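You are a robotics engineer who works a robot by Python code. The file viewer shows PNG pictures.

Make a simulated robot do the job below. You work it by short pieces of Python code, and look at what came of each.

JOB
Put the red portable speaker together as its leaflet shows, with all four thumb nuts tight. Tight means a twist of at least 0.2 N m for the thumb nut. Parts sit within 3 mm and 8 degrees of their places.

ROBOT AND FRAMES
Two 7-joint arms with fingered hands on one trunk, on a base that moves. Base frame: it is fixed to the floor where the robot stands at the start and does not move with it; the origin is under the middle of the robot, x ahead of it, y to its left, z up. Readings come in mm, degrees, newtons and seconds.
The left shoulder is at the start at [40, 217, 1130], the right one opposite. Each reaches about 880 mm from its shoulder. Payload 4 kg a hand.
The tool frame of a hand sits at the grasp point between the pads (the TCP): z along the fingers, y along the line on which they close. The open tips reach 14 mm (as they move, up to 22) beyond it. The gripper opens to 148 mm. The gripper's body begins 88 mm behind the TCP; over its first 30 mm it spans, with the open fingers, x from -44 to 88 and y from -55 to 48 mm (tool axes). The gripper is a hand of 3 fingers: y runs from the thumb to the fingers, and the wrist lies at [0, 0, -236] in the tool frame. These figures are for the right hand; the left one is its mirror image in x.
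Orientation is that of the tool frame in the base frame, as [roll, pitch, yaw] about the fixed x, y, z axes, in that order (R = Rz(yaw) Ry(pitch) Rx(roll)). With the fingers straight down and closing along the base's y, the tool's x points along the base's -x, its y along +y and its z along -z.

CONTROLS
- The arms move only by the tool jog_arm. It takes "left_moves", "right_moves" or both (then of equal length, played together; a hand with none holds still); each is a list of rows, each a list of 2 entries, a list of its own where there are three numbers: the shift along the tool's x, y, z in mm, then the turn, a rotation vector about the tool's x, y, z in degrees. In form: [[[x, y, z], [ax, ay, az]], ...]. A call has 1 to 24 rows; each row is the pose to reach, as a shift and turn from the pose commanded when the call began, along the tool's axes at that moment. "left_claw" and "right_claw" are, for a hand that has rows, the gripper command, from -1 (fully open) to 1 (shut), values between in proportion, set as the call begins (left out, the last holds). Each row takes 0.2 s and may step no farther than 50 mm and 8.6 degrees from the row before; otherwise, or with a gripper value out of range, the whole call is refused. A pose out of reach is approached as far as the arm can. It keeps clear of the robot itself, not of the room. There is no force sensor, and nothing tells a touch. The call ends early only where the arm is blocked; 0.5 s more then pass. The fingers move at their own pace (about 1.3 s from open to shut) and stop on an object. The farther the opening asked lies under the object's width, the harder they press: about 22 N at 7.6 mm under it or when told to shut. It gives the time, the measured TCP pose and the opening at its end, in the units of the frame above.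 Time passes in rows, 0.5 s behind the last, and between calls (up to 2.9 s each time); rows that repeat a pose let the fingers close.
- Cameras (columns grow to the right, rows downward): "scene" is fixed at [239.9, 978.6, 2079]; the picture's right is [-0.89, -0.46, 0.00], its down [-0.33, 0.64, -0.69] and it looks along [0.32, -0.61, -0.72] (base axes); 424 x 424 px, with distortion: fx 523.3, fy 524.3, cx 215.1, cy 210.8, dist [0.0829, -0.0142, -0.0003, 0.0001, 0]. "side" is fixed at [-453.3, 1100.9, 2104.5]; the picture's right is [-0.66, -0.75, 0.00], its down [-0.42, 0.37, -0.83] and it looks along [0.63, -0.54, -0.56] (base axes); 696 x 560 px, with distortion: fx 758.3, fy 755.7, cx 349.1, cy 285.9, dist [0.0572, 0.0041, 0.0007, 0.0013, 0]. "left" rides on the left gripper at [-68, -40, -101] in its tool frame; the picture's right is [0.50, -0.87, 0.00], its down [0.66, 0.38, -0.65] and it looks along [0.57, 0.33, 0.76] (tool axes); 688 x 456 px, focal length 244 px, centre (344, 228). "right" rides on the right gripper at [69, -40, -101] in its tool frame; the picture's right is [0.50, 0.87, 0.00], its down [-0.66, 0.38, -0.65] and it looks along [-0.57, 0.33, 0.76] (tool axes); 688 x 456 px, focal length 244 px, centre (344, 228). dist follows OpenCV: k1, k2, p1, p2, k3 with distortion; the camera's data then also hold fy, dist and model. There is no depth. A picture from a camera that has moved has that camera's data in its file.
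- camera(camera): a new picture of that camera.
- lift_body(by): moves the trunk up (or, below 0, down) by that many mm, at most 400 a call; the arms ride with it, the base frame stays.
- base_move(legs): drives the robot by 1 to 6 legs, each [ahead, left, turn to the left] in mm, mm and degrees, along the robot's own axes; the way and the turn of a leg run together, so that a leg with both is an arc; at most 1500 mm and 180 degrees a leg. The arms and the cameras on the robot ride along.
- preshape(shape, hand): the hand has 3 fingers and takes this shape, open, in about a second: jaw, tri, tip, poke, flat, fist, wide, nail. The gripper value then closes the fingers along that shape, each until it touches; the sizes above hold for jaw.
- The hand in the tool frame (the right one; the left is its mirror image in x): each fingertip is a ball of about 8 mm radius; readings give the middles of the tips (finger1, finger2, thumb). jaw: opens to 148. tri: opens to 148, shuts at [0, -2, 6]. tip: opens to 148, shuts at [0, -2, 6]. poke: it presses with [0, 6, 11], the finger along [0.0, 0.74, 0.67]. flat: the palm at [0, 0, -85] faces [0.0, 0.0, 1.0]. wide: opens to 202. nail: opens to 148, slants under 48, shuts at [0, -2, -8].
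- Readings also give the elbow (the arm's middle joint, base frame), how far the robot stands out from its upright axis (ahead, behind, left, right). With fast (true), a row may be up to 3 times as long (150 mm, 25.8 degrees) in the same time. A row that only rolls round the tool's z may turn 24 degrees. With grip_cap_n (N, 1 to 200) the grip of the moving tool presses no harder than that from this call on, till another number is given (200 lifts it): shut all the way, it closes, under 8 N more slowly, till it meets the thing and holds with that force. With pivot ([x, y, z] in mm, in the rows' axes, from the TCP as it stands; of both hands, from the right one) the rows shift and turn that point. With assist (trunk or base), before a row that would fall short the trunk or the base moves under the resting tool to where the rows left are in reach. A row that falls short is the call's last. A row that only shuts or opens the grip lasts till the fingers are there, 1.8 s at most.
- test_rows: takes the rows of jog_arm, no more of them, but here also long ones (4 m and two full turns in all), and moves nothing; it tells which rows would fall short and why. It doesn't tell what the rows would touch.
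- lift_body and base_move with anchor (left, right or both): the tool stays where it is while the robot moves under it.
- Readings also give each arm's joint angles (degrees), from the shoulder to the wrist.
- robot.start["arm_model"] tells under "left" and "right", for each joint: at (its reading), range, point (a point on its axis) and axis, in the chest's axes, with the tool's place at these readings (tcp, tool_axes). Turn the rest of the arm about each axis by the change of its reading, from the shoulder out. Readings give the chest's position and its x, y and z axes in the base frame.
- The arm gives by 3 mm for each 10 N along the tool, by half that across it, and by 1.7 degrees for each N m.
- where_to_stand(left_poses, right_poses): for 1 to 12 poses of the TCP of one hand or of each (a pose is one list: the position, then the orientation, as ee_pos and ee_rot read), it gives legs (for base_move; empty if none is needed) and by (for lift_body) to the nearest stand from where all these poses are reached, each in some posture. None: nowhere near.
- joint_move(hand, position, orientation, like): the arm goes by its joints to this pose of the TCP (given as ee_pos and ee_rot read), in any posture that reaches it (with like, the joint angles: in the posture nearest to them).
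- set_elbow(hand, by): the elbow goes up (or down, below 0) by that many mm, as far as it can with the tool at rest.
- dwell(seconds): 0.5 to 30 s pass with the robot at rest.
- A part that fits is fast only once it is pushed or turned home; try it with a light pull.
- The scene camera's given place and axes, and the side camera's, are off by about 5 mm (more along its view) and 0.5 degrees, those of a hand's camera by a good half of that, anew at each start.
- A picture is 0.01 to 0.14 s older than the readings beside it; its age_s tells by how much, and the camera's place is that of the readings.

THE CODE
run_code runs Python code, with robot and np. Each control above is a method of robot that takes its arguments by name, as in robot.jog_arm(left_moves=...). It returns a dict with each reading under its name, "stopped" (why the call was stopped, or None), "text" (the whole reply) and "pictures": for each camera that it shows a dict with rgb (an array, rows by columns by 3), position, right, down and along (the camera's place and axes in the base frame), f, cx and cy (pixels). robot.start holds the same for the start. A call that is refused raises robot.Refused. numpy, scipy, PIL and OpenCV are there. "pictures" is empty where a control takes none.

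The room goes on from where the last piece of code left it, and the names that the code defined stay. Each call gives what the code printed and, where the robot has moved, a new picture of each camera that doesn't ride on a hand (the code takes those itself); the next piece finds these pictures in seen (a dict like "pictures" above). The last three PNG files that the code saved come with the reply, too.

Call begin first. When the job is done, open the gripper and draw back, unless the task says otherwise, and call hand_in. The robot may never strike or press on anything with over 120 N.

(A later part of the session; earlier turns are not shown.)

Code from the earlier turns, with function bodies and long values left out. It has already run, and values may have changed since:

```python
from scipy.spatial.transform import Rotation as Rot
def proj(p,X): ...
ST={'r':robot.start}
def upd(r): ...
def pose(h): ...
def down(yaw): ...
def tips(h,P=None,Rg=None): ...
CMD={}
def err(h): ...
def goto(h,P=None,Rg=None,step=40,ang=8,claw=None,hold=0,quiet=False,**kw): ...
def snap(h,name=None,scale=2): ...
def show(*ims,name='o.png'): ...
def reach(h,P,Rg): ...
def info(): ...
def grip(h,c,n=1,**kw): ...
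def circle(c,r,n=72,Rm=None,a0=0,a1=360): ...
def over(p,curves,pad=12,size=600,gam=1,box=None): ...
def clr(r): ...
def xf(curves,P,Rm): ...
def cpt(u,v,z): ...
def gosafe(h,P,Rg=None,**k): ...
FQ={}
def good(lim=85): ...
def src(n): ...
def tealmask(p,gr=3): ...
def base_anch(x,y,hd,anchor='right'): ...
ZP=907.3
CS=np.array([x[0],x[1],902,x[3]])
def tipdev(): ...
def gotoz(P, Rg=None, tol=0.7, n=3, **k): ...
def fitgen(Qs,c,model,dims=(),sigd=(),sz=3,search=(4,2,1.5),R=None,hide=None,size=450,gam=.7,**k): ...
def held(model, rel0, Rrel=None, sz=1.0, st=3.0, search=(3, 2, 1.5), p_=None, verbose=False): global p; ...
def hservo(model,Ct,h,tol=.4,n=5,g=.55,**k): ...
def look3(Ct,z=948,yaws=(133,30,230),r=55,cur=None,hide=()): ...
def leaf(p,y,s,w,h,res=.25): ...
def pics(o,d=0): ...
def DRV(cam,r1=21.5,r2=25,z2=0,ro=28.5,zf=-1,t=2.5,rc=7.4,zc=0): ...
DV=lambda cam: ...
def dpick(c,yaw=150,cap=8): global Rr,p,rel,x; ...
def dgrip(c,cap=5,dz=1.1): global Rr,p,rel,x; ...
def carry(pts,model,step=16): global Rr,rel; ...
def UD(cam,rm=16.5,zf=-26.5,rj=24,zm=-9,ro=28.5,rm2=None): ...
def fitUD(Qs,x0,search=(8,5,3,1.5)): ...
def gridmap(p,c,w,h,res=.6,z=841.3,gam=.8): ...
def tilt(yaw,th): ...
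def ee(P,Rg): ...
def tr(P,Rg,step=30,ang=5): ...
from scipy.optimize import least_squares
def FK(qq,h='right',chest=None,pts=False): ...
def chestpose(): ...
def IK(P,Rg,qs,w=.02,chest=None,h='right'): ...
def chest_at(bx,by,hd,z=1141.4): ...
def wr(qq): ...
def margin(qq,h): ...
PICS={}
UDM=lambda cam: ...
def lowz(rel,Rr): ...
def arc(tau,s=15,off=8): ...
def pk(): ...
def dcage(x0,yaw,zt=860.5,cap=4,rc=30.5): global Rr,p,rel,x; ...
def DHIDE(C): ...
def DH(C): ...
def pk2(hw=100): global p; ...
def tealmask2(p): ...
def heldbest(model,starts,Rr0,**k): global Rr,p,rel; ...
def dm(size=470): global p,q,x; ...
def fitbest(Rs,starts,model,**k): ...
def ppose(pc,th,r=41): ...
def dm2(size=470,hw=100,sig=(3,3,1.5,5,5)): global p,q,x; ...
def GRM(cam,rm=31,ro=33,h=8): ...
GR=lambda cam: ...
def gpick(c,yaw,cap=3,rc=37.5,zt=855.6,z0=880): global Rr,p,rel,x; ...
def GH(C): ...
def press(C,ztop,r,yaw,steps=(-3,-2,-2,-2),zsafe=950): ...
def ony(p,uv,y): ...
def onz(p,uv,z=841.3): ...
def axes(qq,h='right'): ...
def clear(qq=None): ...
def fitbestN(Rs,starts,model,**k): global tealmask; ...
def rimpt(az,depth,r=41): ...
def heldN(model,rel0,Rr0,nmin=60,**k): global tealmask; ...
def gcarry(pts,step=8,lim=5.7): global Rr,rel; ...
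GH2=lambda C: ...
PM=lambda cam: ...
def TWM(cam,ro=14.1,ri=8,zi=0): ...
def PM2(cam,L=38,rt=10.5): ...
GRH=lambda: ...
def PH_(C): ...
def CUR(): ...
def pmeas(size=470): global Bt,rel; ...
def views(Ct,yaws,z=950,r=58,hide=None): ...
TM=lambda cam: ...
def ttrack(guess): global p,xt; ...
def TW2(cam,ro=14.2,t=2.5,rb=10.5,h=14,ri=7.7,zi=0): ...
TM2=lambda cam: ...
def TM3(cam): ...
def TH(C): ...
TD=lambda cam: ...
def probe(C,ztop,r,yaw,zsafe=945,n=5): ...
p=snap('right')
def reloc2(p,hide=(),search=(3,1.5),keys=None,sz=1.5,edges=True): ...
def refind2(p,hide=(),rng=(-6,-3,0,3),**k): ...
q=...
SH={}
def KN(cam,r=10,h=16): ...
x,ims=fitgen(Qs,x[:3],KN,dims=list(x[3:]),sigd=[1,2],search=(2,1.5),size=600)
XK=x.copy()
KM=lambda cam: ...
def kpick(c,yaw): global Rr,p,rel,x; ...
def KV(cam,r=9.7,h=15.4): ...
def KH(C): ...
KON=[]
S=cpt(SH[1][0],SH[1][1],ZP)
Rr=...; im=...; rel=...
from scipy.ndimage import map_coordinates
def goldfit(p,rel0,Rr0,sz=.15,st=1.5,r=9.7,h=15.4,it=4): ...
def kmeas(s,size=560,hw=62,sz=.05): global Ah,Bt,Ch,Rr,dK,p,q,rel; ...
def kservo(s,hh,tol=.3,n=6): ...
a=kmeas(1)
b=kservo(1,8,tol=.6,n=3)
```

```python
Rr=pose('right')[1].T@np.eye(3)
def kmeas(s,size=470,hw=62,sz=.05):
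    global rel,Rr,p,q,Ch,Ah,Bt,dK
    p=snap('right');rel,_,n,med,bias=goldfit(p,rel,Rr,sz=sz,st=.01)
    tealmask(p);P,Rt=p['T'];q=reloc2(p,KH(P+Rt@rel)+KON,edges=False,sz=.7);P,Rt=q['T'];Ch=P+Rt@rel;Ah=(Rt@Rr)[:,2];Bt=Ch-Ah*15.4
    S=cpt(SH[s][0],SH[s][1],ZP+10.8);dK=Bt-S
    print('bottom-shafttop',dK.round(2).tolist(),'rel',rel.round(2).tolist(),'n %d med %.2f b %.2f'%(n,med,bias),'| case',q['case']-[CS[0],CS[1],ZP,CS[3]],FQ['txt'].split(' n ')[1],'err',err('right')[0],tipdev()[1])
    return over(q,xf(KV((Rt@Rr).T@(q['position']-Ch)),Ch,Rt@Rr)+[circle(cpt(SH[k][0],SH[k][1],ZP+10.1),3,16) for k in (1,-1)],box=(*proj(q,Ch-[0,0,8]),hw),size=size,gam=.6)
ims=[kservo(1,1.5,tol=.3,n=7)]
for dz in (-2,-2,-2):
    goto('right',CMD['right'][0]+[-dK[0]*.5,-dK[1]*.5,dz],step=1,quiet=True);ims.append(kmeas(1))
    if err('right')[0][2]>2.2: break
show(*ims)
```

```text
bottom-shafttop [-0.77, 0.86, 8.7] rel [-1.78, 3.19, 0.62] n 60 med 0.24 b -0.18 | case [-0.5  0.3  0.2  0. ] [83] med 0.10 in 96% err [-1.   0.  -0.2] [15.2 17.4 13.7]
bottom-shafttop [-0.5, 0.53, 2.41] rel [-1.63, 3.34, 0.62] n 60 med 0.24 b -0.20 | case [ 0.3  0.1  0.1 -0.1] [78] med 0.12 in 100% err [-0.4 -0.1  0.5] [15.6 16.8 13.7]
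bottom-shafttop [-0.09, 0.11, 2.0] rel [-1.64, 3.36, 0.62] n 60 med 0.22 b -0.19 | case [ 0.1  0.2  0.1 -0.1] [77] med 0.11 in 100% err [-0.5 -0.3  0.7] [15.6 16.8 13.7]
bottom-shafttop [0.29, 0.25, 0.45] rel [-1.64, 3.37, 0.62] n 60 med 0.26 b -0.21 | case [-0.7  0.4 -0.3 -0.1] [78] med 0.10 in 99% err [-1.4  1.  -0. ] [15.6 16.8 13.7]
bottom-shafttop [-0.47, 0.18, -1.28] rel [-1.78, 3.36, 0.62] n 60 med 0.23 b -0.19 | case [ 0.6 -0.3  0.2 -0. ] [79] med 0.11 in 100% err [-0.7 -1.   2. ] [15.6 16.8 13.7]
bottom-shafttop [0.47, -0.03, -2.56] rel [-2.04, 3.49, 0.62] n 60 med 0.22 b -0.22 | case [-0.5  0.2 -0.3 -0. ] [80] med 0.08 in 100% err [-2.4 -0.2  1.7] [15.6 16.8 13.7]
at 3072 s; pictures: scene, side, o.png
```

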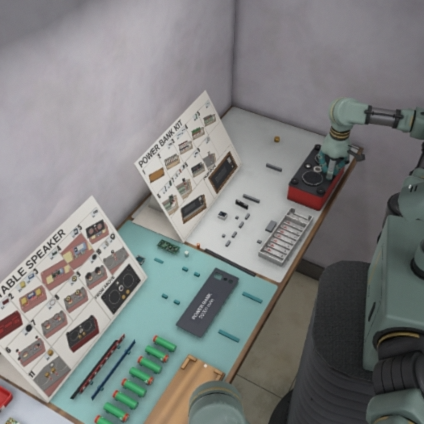

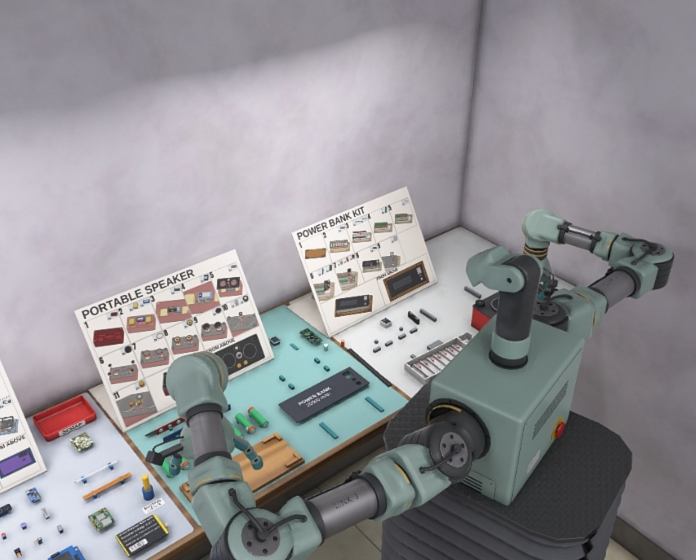

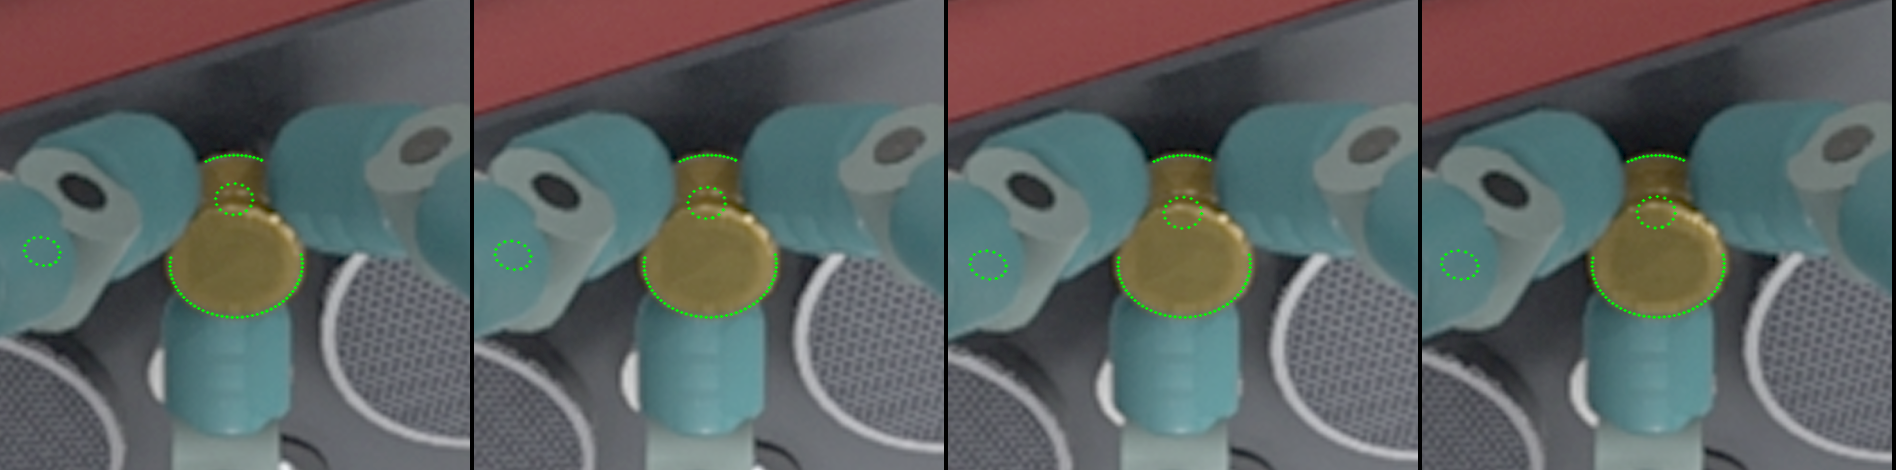

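```python
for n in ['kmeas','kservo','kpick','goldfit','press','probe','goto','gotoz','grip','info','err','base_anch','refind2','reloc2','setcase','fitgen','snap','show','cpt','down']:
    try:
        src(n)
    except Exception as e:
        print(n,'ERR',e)
print(info('right'))
```

```text
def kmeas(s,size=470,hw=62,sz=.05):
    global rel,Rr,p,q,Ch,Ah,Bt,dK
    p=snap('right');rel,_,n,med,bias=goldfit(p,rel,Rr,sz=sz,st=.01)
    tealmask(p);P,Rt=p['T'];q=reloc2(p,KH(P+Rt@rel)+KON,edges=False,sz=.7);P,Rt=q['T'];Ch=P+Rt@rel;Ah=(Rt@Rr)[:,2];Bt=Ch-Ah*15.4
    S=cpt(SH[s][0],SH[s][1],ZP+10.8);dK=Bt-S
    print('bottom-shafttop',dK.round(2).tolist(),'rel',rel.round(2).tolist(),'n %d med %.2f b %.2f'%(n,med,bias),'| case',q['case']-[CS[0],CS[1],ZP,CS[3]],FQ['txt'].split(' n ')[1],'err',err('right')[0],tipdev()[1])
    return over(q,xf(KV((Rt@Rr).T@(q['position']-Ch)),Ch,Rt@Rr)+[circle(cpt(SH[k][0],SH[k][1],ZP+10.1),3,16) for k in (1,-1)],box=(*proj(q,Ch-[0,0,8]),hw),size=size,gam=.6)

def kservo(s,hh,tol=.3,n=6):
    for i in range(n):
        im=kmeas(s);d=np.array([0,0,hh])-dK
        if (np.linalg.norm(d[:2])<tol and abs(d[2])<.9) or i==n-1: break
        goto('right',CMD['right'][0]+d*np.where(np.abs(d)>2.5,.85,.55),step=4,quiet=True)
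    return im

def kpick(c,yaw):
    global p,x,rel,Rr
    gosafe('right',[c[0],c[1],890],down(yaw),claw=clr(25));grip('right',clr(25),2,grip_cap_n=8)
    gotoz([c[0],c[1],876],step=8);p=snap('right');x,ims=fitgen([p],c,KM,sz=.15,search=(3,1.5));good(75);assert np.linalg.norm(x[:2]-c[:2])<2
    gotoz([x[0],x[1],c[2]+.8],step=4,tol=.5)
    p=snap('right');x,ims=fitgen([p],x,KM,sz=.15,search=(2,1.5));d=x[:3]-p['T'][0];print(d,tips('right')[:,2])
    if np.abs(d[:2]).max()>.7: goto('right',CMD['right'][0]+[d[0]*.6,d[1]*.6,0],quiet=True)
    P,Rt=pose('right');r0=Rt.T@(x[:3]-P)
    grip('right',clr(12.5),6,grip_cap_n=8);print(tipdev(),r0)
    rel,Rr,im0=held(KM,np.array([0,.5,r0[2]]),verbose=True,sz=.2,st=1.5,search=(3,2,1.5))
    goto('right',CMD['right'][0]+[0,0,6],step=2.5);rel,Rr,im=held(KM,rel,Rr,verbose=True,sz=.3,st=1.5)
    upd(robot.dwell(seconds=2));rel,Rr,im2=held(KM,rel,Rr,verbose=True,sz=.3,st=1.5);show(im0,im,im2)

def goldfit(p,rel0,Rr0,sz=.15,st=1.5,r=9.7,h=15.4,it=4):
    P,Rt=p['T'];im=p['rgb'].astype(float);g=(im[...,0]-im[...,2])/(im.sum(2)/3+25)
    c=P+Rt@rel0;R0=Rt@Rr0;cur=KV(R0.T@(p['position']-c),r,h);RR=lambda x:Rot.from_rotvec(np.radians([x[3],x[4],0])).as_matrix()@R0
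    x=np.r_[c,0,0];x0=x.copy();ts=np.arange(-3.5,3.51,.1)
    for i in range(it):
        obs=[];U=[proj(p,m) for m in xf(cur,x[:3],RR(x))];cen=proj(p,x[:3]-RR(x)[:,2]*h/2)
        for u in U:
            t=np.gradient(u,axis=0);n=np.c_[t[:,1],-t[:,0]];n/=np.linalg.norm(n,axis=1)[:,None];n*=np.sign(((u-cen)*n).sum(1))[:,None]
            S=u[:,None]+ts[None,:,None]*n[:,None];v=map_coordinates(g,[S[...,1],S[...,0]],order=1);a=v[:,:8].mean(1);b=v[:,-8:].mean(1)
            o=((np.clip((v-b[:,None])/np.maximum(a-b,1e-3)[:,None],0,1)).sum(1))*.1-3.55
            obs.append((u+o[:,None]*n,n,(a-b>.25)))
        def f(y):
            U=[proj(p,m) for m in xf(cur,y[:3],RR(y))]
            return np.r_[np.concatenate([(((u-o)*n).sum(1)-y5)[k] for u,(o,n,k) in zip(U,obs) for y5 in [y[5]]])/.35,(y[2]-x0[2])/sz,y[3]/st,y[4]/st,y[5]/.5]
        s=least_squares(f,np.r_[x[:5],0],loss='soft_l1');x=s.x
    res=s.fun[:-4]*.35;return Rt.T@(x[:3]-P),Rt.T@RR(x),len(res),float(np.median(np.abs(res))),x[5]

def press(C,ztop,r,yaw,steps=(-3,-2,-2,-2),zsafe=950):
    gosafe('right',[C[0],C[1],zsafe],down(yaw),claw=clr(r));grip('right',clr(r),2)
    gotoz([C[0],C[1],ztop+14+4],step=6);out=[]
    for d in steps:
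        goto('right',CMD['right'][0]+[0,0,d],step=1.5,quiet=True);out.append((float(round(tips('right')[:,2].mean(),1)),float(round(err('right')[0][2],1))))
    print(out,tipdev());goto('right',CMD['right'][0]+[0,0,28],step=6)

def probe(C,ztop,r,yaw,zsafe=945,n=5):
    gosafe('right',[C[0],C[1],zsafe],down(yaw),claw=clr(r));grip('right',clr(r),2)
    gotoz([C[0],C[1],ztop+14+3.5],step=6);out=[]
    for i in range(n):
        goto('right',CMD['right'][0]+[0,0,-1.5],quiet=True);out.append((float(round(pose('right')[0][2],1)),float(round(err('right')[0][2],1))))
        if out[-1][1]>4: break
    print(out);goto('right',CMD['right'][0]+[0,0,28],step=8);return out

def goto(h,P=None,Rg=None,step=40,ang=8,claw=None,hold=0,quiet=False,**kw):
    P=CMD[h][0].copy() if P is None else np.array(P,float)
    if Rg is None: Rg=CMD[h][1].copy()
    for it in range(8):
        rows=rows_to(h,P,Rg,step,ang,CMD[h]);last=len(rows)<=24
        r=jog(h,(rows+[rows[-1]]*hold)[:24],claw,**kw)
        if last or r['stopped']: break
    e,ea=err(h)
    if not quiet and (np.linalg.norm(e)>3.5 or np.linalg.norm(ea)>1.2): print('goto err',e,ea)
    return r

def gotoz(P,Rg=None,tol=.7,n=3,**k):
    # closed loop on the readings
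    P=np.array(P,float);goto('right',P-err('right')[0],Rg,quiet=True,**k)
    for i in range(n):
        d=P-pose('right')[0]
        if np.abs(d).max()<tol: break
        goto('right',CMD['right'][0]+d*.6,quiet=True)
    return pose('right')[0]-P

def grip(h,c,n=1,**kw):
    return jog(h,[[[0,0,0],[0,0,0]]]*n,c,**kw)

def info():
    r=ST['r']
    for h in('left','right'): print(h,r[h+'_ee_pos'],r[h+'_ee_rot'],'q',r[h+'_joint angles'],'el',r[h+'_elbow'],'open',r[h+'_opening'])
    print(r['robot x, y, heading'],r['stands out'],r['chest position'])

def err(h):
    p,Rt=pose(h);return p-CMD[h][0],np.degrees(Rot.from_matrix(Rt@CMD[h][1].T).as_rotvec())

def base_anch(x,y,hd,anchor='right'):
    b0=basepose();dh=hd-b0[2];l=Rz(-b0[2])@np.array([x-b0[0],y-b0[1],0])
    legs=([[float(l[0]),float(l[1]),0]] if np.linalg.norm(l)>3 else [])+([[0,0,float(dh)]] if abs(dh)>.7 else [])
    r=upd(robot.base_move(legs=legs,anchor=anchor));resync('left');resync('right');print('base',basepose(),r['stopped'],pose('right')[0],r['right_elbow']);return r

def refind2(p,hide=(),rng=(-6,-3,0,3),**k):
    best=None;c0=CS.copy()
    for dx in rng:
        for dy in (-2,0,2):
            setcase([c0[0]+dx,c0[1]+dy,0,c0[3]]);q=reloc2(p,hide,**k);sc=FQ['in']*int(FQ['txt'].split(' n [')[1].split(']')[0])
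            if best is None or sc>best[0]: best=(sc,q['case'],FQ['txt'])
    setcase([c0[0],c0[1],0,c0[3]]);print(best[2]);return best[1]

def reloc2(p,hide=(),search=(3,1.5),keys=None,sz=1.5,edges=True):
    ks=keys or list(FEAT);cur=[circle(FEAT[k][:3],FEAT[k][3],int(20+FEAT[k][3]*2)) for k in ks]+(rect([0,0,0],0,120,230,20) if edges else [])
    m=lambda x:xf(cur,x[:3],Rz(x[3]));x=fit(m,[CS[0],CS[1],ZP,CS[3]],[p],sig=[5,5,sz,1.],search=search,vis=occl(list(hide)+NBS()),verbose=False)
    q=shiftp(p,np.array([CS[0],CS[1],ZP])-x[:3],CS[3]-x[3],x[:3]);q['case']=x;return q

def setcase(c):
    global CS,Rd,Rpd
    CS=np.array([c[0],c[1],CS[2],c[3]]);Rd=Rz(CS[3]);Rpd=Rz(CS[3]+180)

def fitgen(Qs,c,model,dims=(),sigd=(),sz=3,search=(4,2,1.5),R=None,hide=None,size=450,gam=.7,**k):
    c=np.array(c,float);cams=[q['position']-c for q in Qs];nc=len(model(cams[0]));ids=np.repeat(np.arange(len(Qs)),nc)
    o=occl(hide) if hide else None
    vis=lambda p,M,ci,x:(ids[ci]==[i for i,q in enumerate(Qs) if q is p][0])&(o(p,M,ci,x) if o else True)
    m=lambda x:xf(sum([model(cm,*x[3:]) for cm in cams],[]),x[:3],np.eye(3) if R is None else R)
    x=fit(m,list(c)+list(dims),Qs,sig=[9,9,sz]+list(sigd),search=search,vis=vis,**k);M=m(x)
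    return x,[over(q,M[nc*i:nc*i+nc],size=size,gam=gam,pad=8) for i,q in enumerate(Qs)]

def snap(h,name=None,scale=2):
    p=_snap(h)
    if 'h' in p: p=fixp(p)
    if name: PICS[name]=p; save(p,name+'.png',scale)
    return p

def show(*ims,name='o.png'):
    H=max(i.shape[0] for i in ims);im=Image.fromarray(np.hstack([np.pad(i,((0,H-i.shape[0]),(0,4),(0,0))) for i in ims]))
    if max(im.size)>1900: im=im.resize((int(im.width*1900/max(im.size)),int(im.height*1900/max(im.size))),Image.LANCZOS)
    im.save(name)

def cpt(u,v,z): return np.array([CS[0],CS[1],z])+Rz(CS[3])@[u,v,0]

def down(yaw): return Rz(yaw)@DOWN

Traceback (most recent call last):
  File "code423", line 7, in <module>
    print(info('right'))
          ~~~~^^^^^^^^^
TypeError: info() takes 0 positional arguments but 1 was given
at 3072 s; pictures: none, as the robot has not moved
```

```python
info()
ims=[]
for i in range(2):
    goto('right',CMD['right'][0]+[0,0,-2],step=1.5,quiet=True)
    ims.append(kmeas(1,sz=.6))
show(*ims)
```

```text
left [373.6, 700.2, 1087.3] [178.9, 0.2, -66.6] q [131.9, 77.3, -106.5, 113.1, -125.9, 141.2, -7.3] el [129.1, 780.5, 1223.5] open 147.6
right [490.4, -334.2, 932.0] [-179.9, 0.0, 130.2] q [85.3, 110.3, -85.2, 109.9, 126.7, -109.1, 8.0] el [212.8, -368.7, 1166.8] open 13.8
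[137.0, 198.2, 13.3] [439.0, 276.0, 636.0, 663.0] [137.4, 200.6, 1158.9]
bottom-shafttop [1.53, -0.22, -4.35] rel [-2.62, 3.9, 0.89] n 60 med 0.19 b -0.26 | case [-0.2 -0.2 -0.7 -0. ] [79] med 0.11 in 97% err [-0.2 -0.6  2.5] [15.9 16.8 13.7]
bottom-shafttop [1.1, -0.17, -8.61] rel [-2.39, 3.89, 1.13] n 60 med 0.24 b -0.31 | case [ 0.1  0.  -0.  -0.1] [82] med 0.09 in 100% err [-0.  -0.8 -0.2] [15.9 16.8 12. ]
at 3073 s; pictures: scene, side, o.png
```

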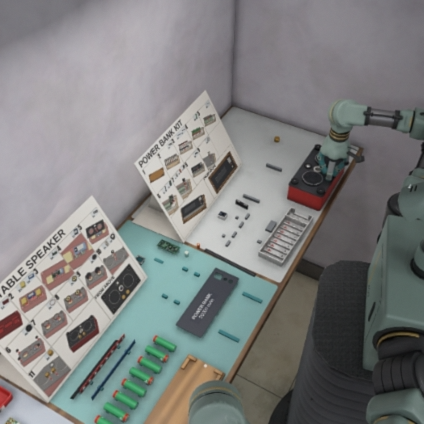

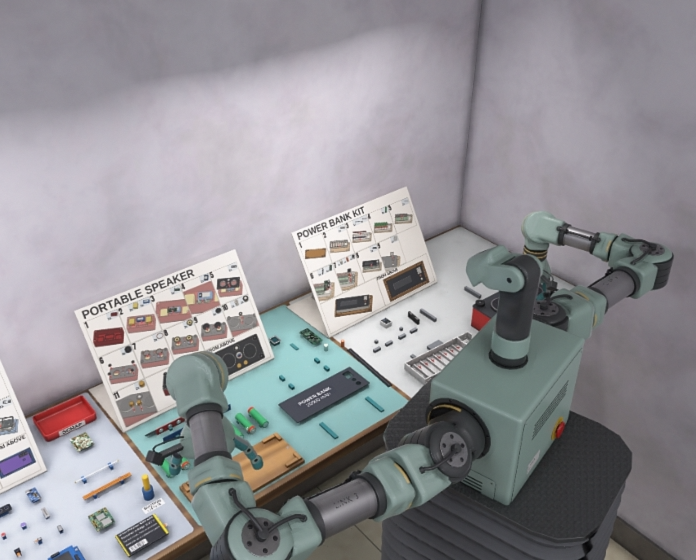

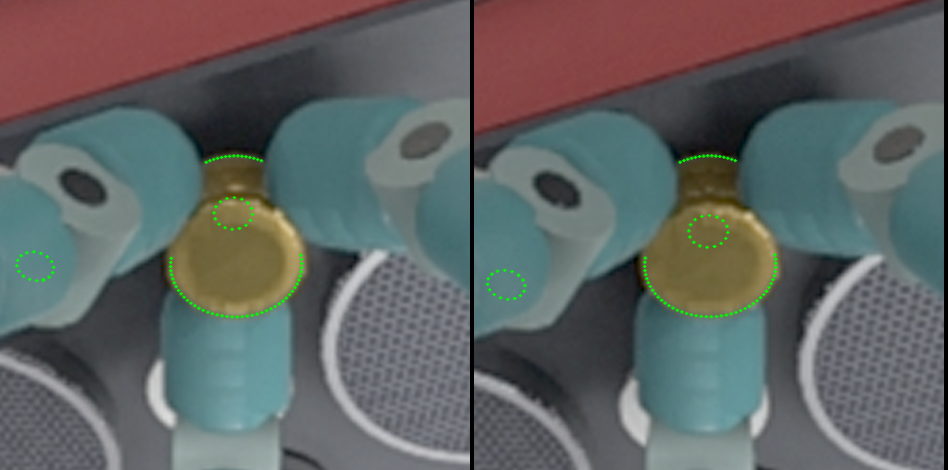

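```python
ims=[]
for i in range(2):
    goto('right',CMD['right'][0]+[0,0,-1.3],step=1.5,quiet=True)
    ims.append(kmeas(1,sz=.6)); print(pose('right')[0],tips('right')[:,2])
show(*ims)
```

```text
bottom-shafttop [1.54, -0.22, -10.07] rel [-2.7, 3.93, 1.35] n 60 med 0.22 b -0.39 | case [-0.2  0.5  0.   0.1] [84] med 0.08 in 99% err [-0.1 -0.2  0.4] [15.9 17.3 12. ]
[ 492.7 -334.2  925.4] [919.3 920.7 919.1]
bottom-shafttop [1.85, -0.35, -11.31] rel [-2.93, 4.12, 1.58] n 60 med 0.26 b -0.38 | case [-0.1  0.3 -0.1 -0. ] [84] med 0.08 in 100% err [-0.6  0.8  0.1] [15.9 17.3 12. ]
[ 492.2 -333.2  923.8] [917.7 919.1 917.5]
at 3074 s; pictures: scene, side, o.png
```

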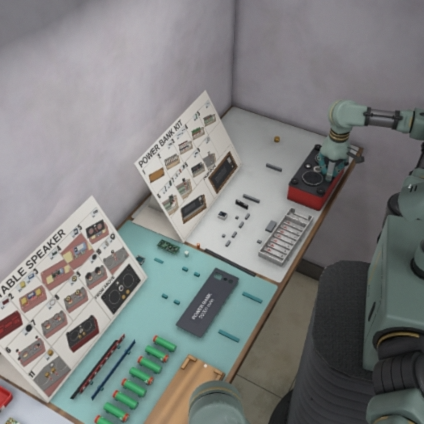

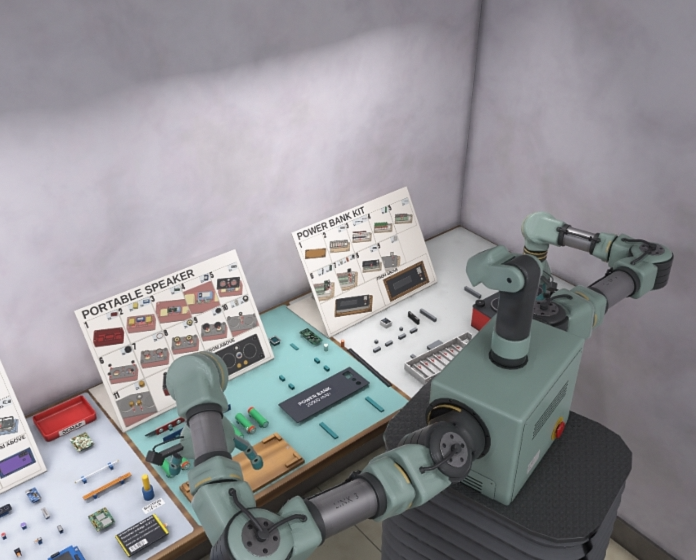

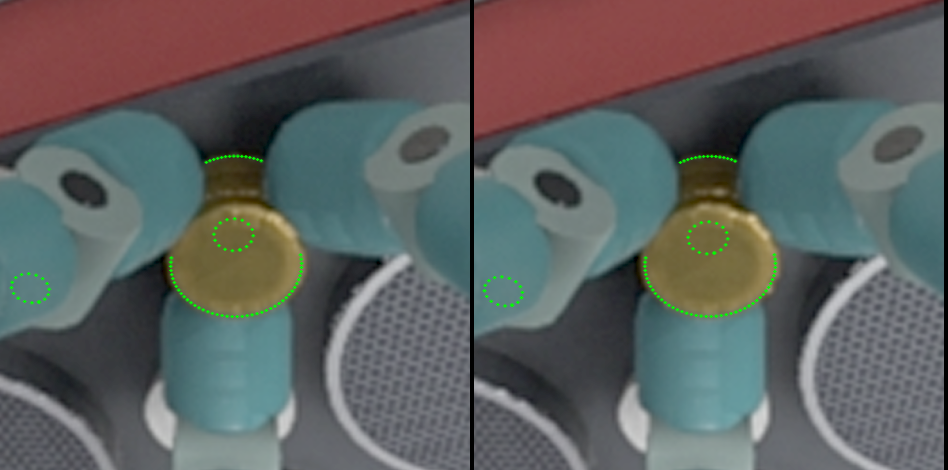

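```python
goto('right',CMD['right'][0]+[0,0,-1.2],step=1.5,quiet=True); print(pose('right')[0],err('right')[0],tips('right')[:,2])
rel=np.array([-2.0,3.5,.62]);im0=kmeas(1,sz=.05)
grip('right',clr(22),4); print(pose('right')[0],tipdev())
goto('right',CMD['right'][0]+[0,0,30],step=5)
p=snap('right');tealmask(p)
S=cpt(SH[1][0],SH[1][1],ZP+16.)
q=reloc2(p,KH(S),edges=False,sz=.7);print(q['case'],FQ['txt'])
show(im0,over(q,xf(KV(q['position']-S),S,np.eye(3)),box=(*proj(q,S-[0,0,8]),62),size=470,gam=.6))
```

```text
[ 491.7 -334.3  921.9] [-1.1 -0.3 -0.6] [915.8 917.2 915.6]
bottom-shafttop [1.39, -0.22, -11.51] rel [-2.44, 3.83, 0.62] n 60 med 0.26 b -0.22 | case [-0.8  0.2 -0.2  0. ] [84] med 0.09 in 100% err [-1.1 -0.3 -0.6] [15.9 17.3 12. ]
[ 491.5 -333.5  921.7] (array([0.1, 0.4, 0.5]), array([22.1, 21.8, 22.2]), array([6.4, 6.7, 6. ]))
[ 536.7 -350.6  906.8   -1.7] fit [536.74, -350.58, 906.82, -1.71] n [105] med 0.09 in 97%
at 3078 s; pictures: scene, side, o.png
```

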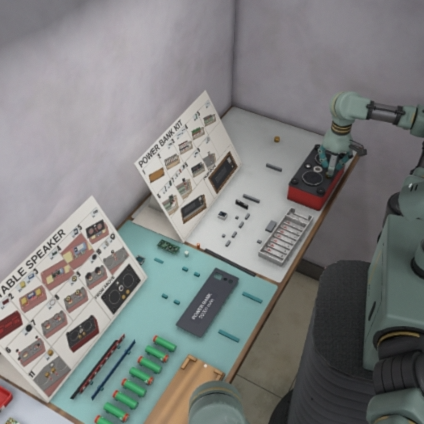

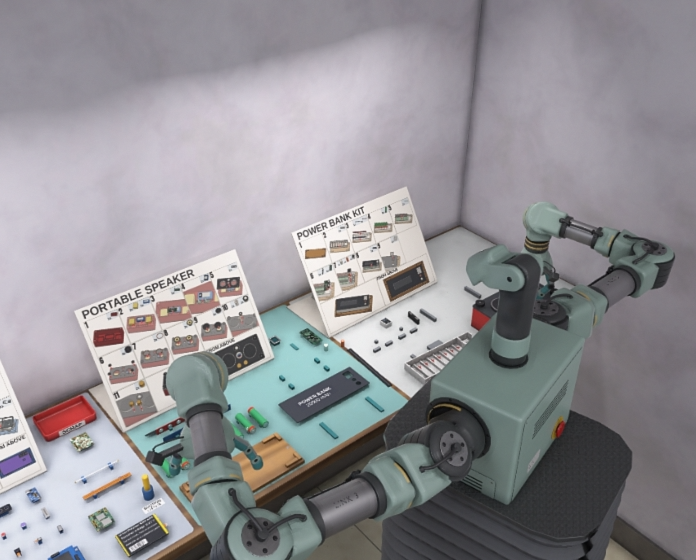

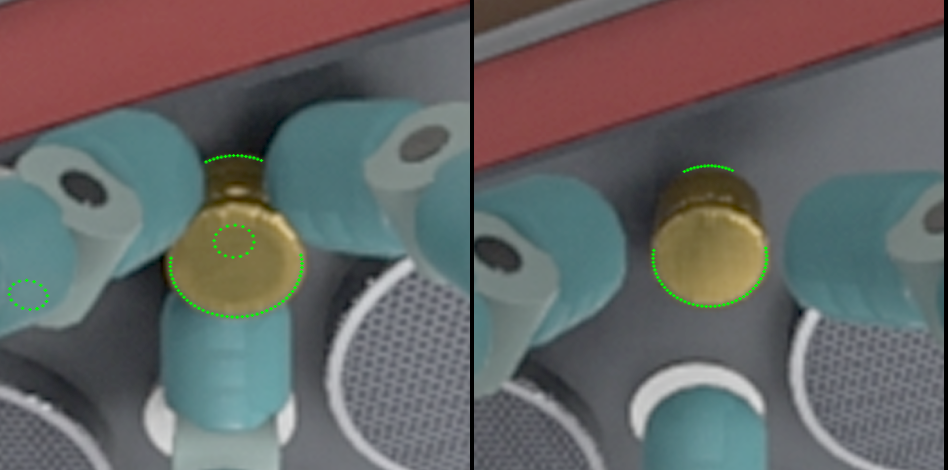

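```python
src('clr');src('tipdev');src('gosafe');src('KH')
grip('right',clr(7),4,grip_cap_n=8);print(tipdev(),tips('right'),pose('right')[0])
```

```text
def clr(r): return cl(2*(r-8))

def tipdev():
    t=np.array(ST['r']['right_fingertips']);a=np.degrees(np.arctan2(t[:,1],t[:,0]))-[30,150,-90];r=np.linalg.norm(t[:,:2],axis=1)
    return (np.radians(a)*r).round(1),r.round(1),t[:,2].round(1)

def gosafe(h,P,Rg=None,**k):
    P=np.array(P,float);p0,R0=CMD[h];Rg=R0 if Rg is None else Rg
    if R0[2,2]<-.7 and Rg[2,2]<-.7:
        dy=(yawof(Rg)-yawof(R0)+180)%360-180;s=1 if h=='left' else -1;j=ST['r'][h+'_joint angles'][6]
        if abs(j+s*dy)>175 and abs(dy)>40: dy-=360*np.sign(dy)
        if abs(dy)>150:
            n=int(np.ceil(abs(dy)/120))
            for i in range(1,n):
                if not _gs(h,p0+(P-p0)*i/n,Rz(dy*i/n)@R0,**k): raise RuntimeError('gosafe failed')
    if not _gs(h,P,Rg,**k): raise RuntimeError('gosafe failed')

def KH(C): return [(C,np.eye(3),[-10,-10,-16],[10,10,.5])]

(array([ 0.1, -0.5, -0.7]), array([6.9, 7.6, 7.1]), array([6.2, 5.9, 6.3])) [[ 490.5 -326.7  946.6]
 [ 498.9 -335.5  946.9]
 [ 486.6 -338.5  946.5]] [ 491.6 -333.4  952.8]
at 3080 s; pictures: scene, side
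```

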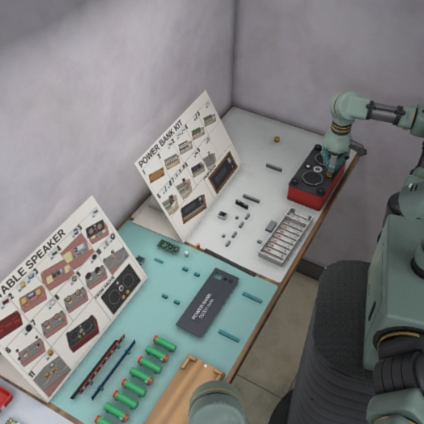

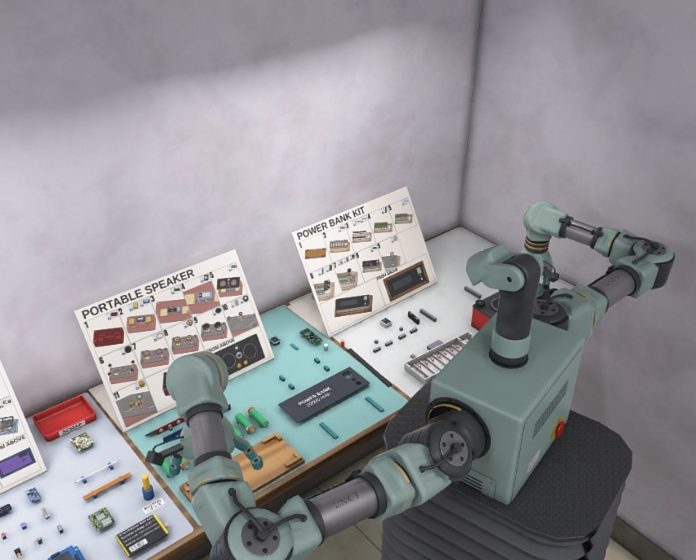

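```python
S=cpt(SH[1][0],SH[1][1],ZP+16.);print(S)
grip('right',clr(7),1,grip_cap_n=30)
gotoz([S[0]-.4,S[1],945],step=5)
gotoz([S[0]-.4,S[1],940.5],step=3,tol=.6);out=[]
for i in range(9):
    goto('right',CMD['right'][0]+[0,0,-1.5],quiet=True);print(pose('right')[0],err('right')[0],tipdev()[1],tips('right')[:,2])
    if err('right')[0][2]>5.5: break
p=snap('right');show(over(p,xf(KV(p['position']-S),S,np.eye(3)),box=(*proj(p,S-[0,0,8]),62),size=470,gam=.6))
```

```text
[ 496.2 -333.2  923.3]
[ 496.7 -332.6  939.8] [0.4 0.9 0.3] [6.5 5.7 6.1] [933.1 933.2 933.8]
[ 494.4 -332.3  938.8] [-1.9  1.2  0.8] [6.5 5.7 6.1] [932.1 932.2 932.8]
[ 494.4 -332.2  938.7] [-1.9  1.3  2.2] [6.5 5.7 6.1] [932.  932.1 932.7]
[ 494.4 -332.1  938.6] [-1.9  1.4  3.6] [6.5 5.7 6.1] [931.9 932.  932.6]
[ 494.5 -332.   938.5] [-1.8  1.5  5. ] [6.5 5.7 6.1] [931.8 931.9 932.5]
[ 495.2 -333.5  936.8] [-1.1  0.   4.8] [6.5 5.7 6.1] [930.1 930.2 930.8]
[ 495.2 -333.3  936.7] [-1.1  0.2  6.2] [6.5 5.7 6.1] [930.  930.1 930.7]
at 3089 s; pictures: scene, side, o.png
```

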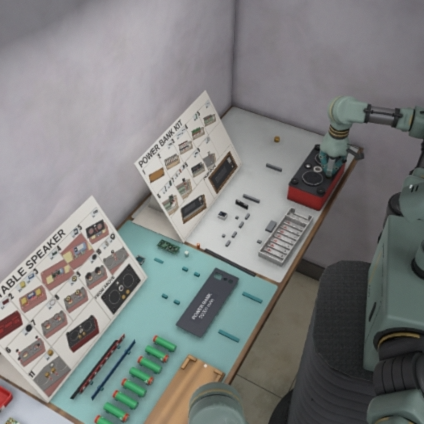

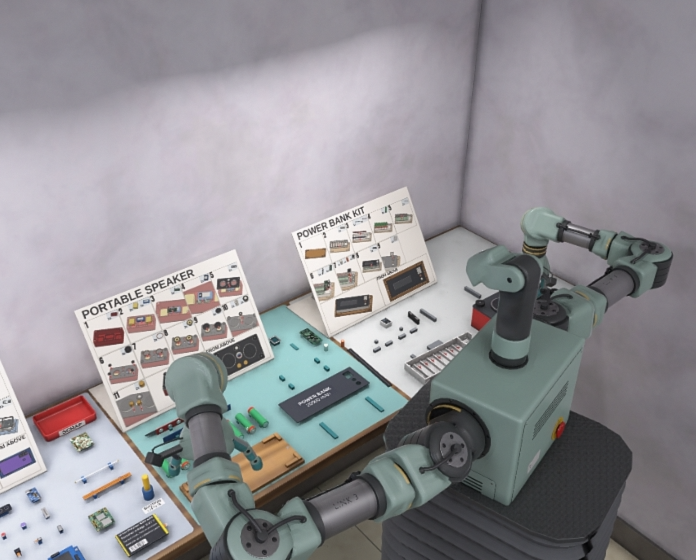

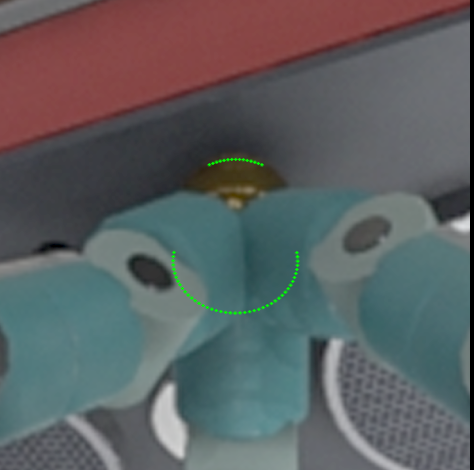

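```python
for i in range(3):
    goto('right',CMD['right'][0]+[0,0,-1.5],quiet=True);print(pose('right')[0],err('right')[0],tipdev()[1],tips('right')[:,2])
    if err('right')[0][2]>10: break
goto('right',CMD['right'][0]+[0,0,30],step=4)
grip('right',clr(30),4,grip_cap_n=8)
p=snap('right');tealmask(p)
S=cpt(SH[1][0],SH[1][1],ZP+15.4)
q=reloc2(p,KH(S),edges=False,sz=.7);print(q['case'],FQ['txt'])
show(over(q,xf(KV(q['position']-S),S,np.eye(3)),box=(*proj(q,S-[0,0,8]),40),size=600,gam=.6),over(q,[],box=(*proj(q,S-[0,0,8]),140),size=600,gam=.6))
```

```text
[ 495.1 -333.3  936.7] [-1.2  0.2  7.7] [6.5 5.7 6.1] [930.  930.1 930.7]
[ 495.2 -333.1  936.6] [-1.1  0.4  9.1] [6.5 5.7 6.1] [929.9 930.1 930.6]
[ 495.3 -333.   936.5] [-1.   0.5 10.5] [6.5 5.7 6.1] [929.8 929.9 930.5]
[ 537.1 -350.5  907.4   -1.8] fit [537.06, -350.52, 907.44, -1.79] n [143] med 0.10 in 99%
Traceback (most recent call last):
  File "code429", line 10, in <module>
    show(over(q,xf(KV(q['position']-S),S,np.eye(3)),box=(*proj(q,S-[0,0,8]),40),size=600,gam=.6),over(q,[],box=(*proj(q,S-[0,0,8]),140),size=600,gam=.6))
                                                                                                 ~~~~^^^^^^^^^^^^^^^^^^^^^^^^^^^^^^^^^^^^^^^^^^^^^^^^^^^
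  File "code35", line 83, in over
    uv=[proj(p,c) for c in curves];A=np.vstack(uv)
                                     ~~~~~~~~~^^^^
ValueError: need at least one array to concatenate
at 3094 s; pictures: scene, side
```

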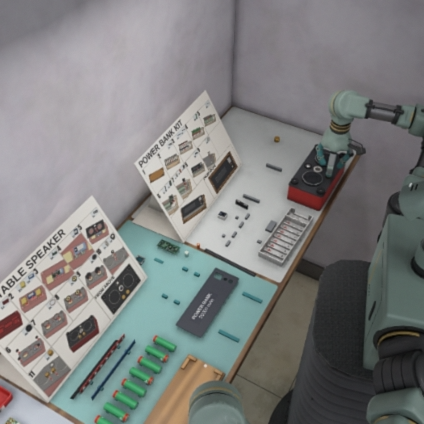

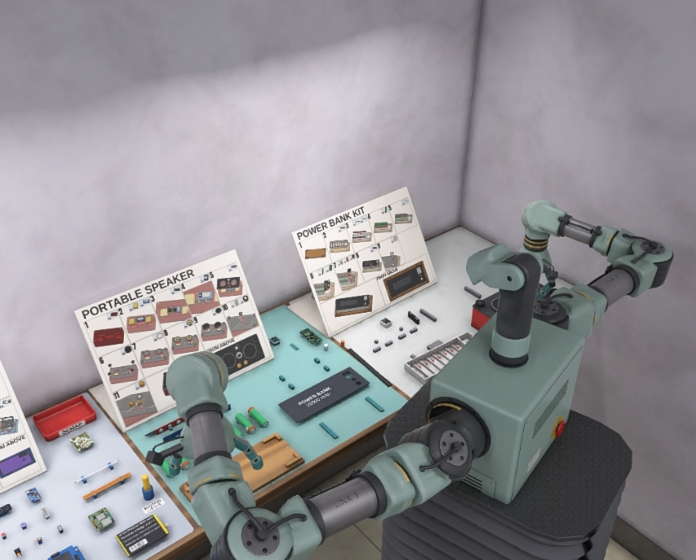

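```python
KON=KON+KH(S);print(len(KON))
M=xf(KV(q['position']-S),S,np.eye(3))
show(over(q,M,box=(*proj(q,S-[0,0,8]),40),size=600,gam=.6),over(q,M,box=(*proj(q,S-[0,0,8]),160),size=600,gam=.6))
print([k for k in PICS.keys()])
import glob;print(sorted(glob.glob('*.png')))
```

```text
1
[]
['a.png', 'a1.png', 'a2.png', 'b.png', 'b0.png', 'b1.png', 'b2.png', 'c.png', 'c1.png', 'c2.png', 'd1.png', 'd2.png', 'l.png', 'map.png', 'o.png', 'o1.png', 'o2.png', 'o3.png', 'r.png', 's0.png', 's1.png', 's2.png', 'side.png', 't0.png', 't1.png', 't2.png', 'w.png']
at 3094 s; pictures: o.png
```

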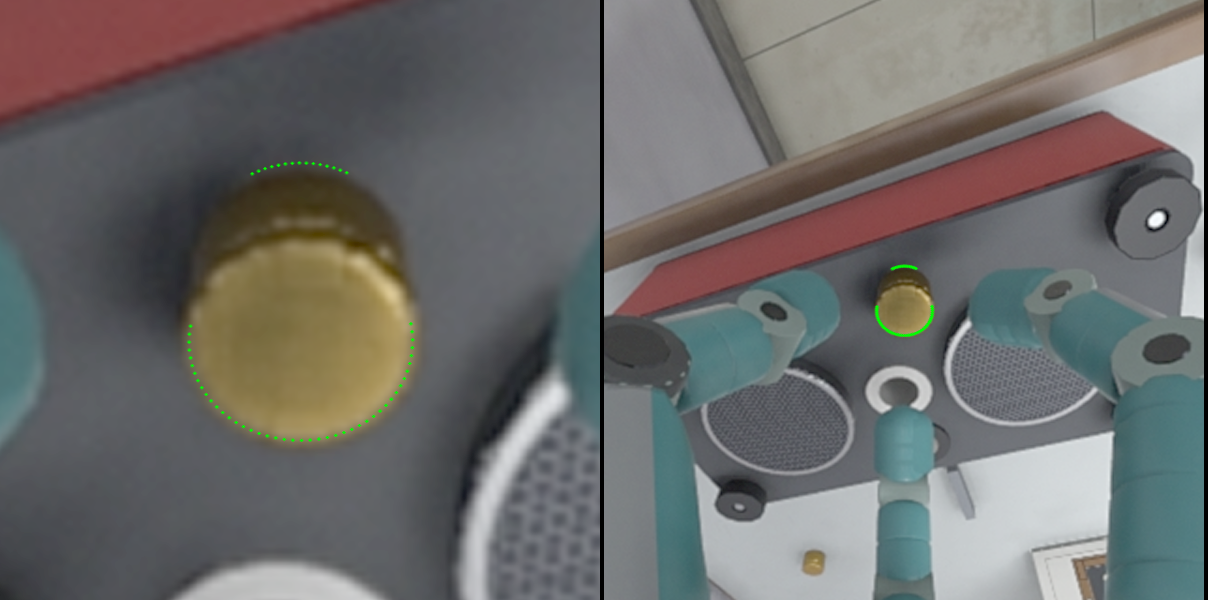

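```python
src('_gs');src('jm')
gosafe('right',[560,-360,1010],down(-10),claw=clr(25))
info()
print(robot.where_to_stand(right_poses=[[748,-508,857,180,0,170],[496,-367,925,180,0,170]])['text'])
```

```text
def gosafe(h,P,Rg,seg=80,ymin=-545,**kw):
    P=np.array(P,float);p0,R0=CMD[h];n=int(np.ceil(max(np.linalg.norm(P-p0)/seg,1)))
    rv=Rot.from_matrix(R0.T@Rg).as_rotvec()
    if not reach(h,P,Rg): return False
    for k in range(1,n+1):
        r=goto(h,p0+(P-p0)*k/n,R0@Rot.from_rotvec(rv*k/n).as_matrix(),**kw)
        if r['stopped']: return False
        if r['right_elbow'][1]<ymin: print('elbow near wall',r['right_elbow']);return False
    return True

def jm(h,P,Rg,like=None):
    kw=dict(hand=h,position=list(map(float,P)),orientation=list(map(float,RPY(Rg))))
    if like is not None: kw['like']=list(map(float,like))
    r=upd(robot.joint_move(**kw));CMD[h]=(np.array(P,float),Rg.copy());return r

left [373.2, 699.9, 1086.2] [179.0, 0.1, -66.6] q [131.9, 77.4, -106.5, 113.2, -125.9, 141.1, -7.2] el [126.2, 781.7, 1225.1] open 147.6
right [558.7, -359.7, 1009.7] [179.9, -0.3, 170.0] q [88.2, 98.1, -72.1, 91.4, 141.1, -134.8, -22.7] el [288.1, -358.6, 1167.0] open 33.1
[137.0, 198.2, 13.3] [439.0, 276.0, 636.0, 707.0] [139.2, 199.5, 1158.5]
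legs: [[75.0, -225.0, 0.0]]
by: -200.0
at 3096 s; pictures: scene, side
```

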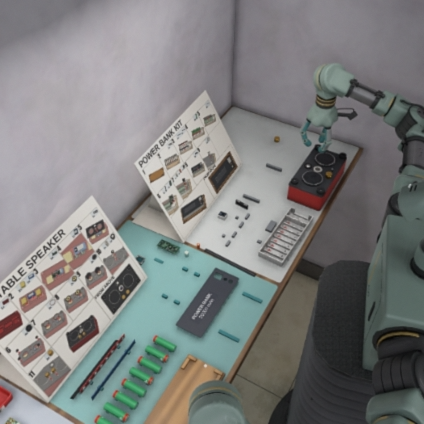

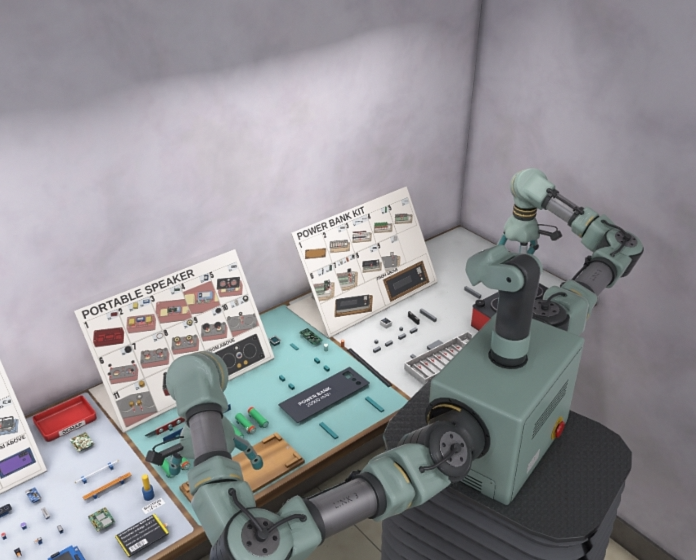

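```python
gosafe('right',[620,-380,1010],down(-10))
base_anch(150,130,20);
base_anch(160,60,25);info()
print(reach('right',[748,-508,857],down(-10)),reach('right',[496,-367,925],down(-10)))
```

```text
goto err [-3.5 -0.5  0.2] [ 0.2  0.3 -0.1]
base [149.2 133.9  20.6] None [ 616.2 -381.1 1010.5] [350.7, -411.2, 1168.4]
base [159.3  59.8  24.5] None [ 615.7 -381.7 1009.3] [359.2, -479.4, 1179.3]
left [296.0, 595.2, 1083.7] [179.0, 0.1, -55.6] q [131.8, 77.5, -106.5, 113.1, -126.0, 141.1, -7.4] el [37.2, 627.8, 1221.8] open 147.6
right [615.7, -381.7, 1009.3] [180.0, -0.4, 169.8] q [76.9, 108.0, -64.7, 108.7, 142.7, -126.0, -8.4] el [357.2, -480.7, 1190.0] open 33.1
[159.3, 59.8, 24.5] [439.0, 276.0, 636.0, 654.0] [160.9, 59.2, 1157.2]
True True
at 3107 s; pictures: scene, side
```

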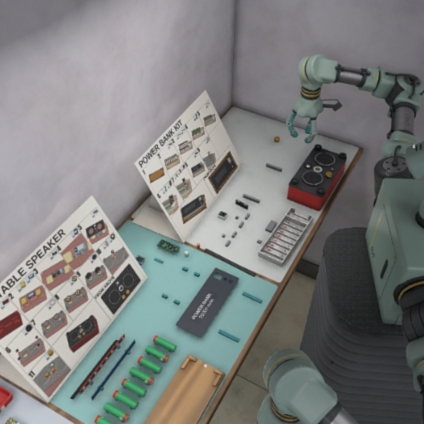

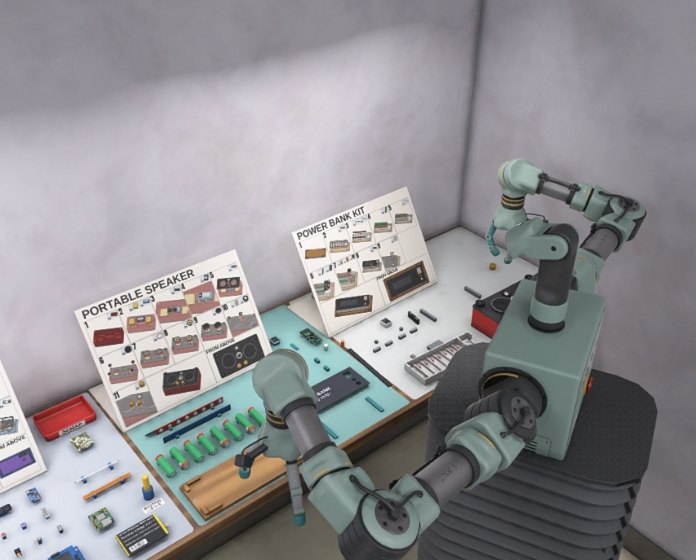

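```python
gosafe('right',[735,-485,960],down(-10),claw=clr(35))
Qs=[]
for P_,y_ in (([735,-490,905],10),([755,-490,900],-60),([748,-503,895],-10)):
    gosafe('right',P_,down(y_));p=snap('right');tealmask(p);Qs.append(p);print(ST['r']['right_elbow'])
x,ims=fitgen(Qs,[748,-508,856.2],KN,dims=[10,16],sigd=[1,2],sz=2,search=(8,4,2,1.5))
print(x);show(*ims)
```

```text
[455.0, -444.0, 1157.6]
[481.5, -431.4, 1151.3]
[477.0, -433.8, 1147.4]
fit [749.01, -509.18, 855.75, 9.67, 15.43] n [53, 59, 65] med 0.23 in 99%
[ 749.  -509.2  855.8    9.7   15.4]
at 3116 s; pictures: scene, side, o.png
```

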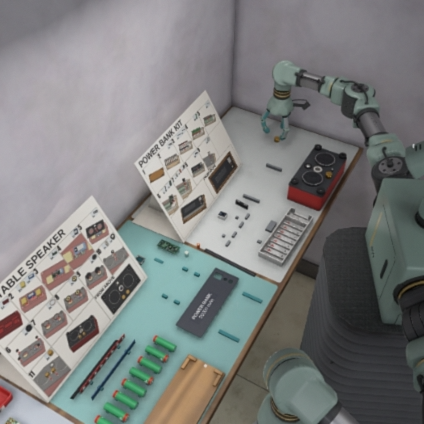

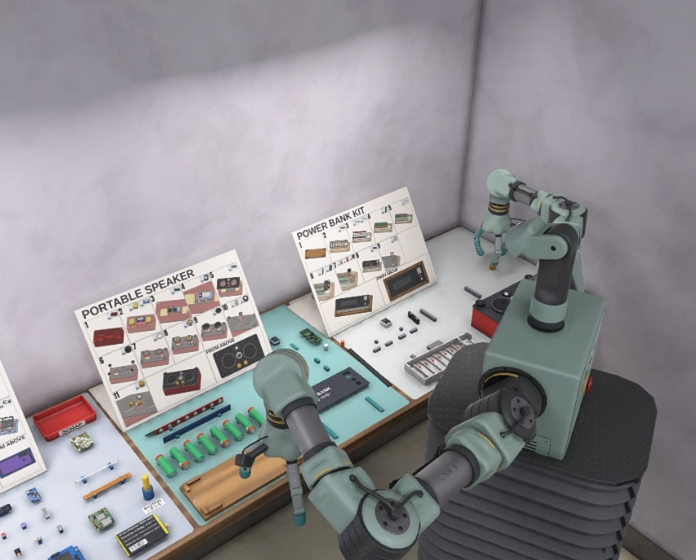

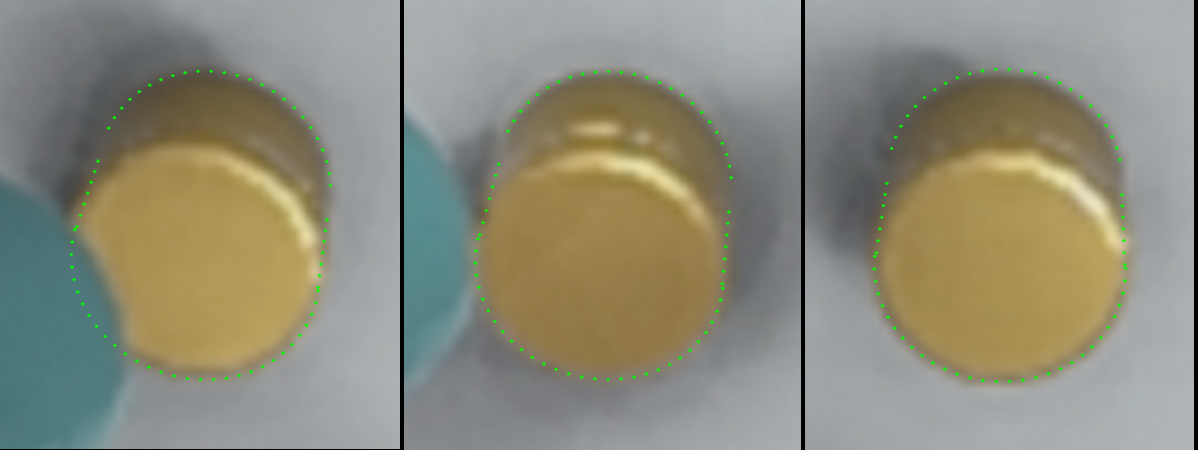

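```python
ck=x[:3].copy();kpick(ck,-10);print(rel,tipdev(),pose('right')[0])
```

```text
fit [749.18, -509.05, 855.75] n [65] med 0.12 in 98%
fit [749.59, -509.76, 855.75] n [57] med 0.15 in 98%
[ 0.4 -1.2 -1. ] [850.9 850.4 851. ]
(array([-0.3, -0.2,  0.7]), array([16. , 15.4, 15. ]), array([4.7, 4.4, 6.1])) [-0.1  0.1  0.3]
rel [-0.55, 0.85, 0.24] tilt(world x,y) [ 0.1 -0. ] [30] med 0.15 in 100% [16.  15.4 15. ]
rel [-0.21, 0.75, 0.23] tilt(world x,y) [0.1 0.4] [33] med 0.13 in 100% [16.  15.4 15. ]
rel [-0.42, 0.94, 0.21] tilt(world x,y) [0.2 0.7] [32] med 0.12 in 100% [16.  14.7 15. ]
[-0.4  0.9  0.2] (array([-0.3, -0.1,  0.7]), array([16. , 14.7, 15. ]), array([4.7, 4.9, 6.1])) [ 749.  -508.3  862.9]
at 3127 s; pictures: scene, side, o.png
```

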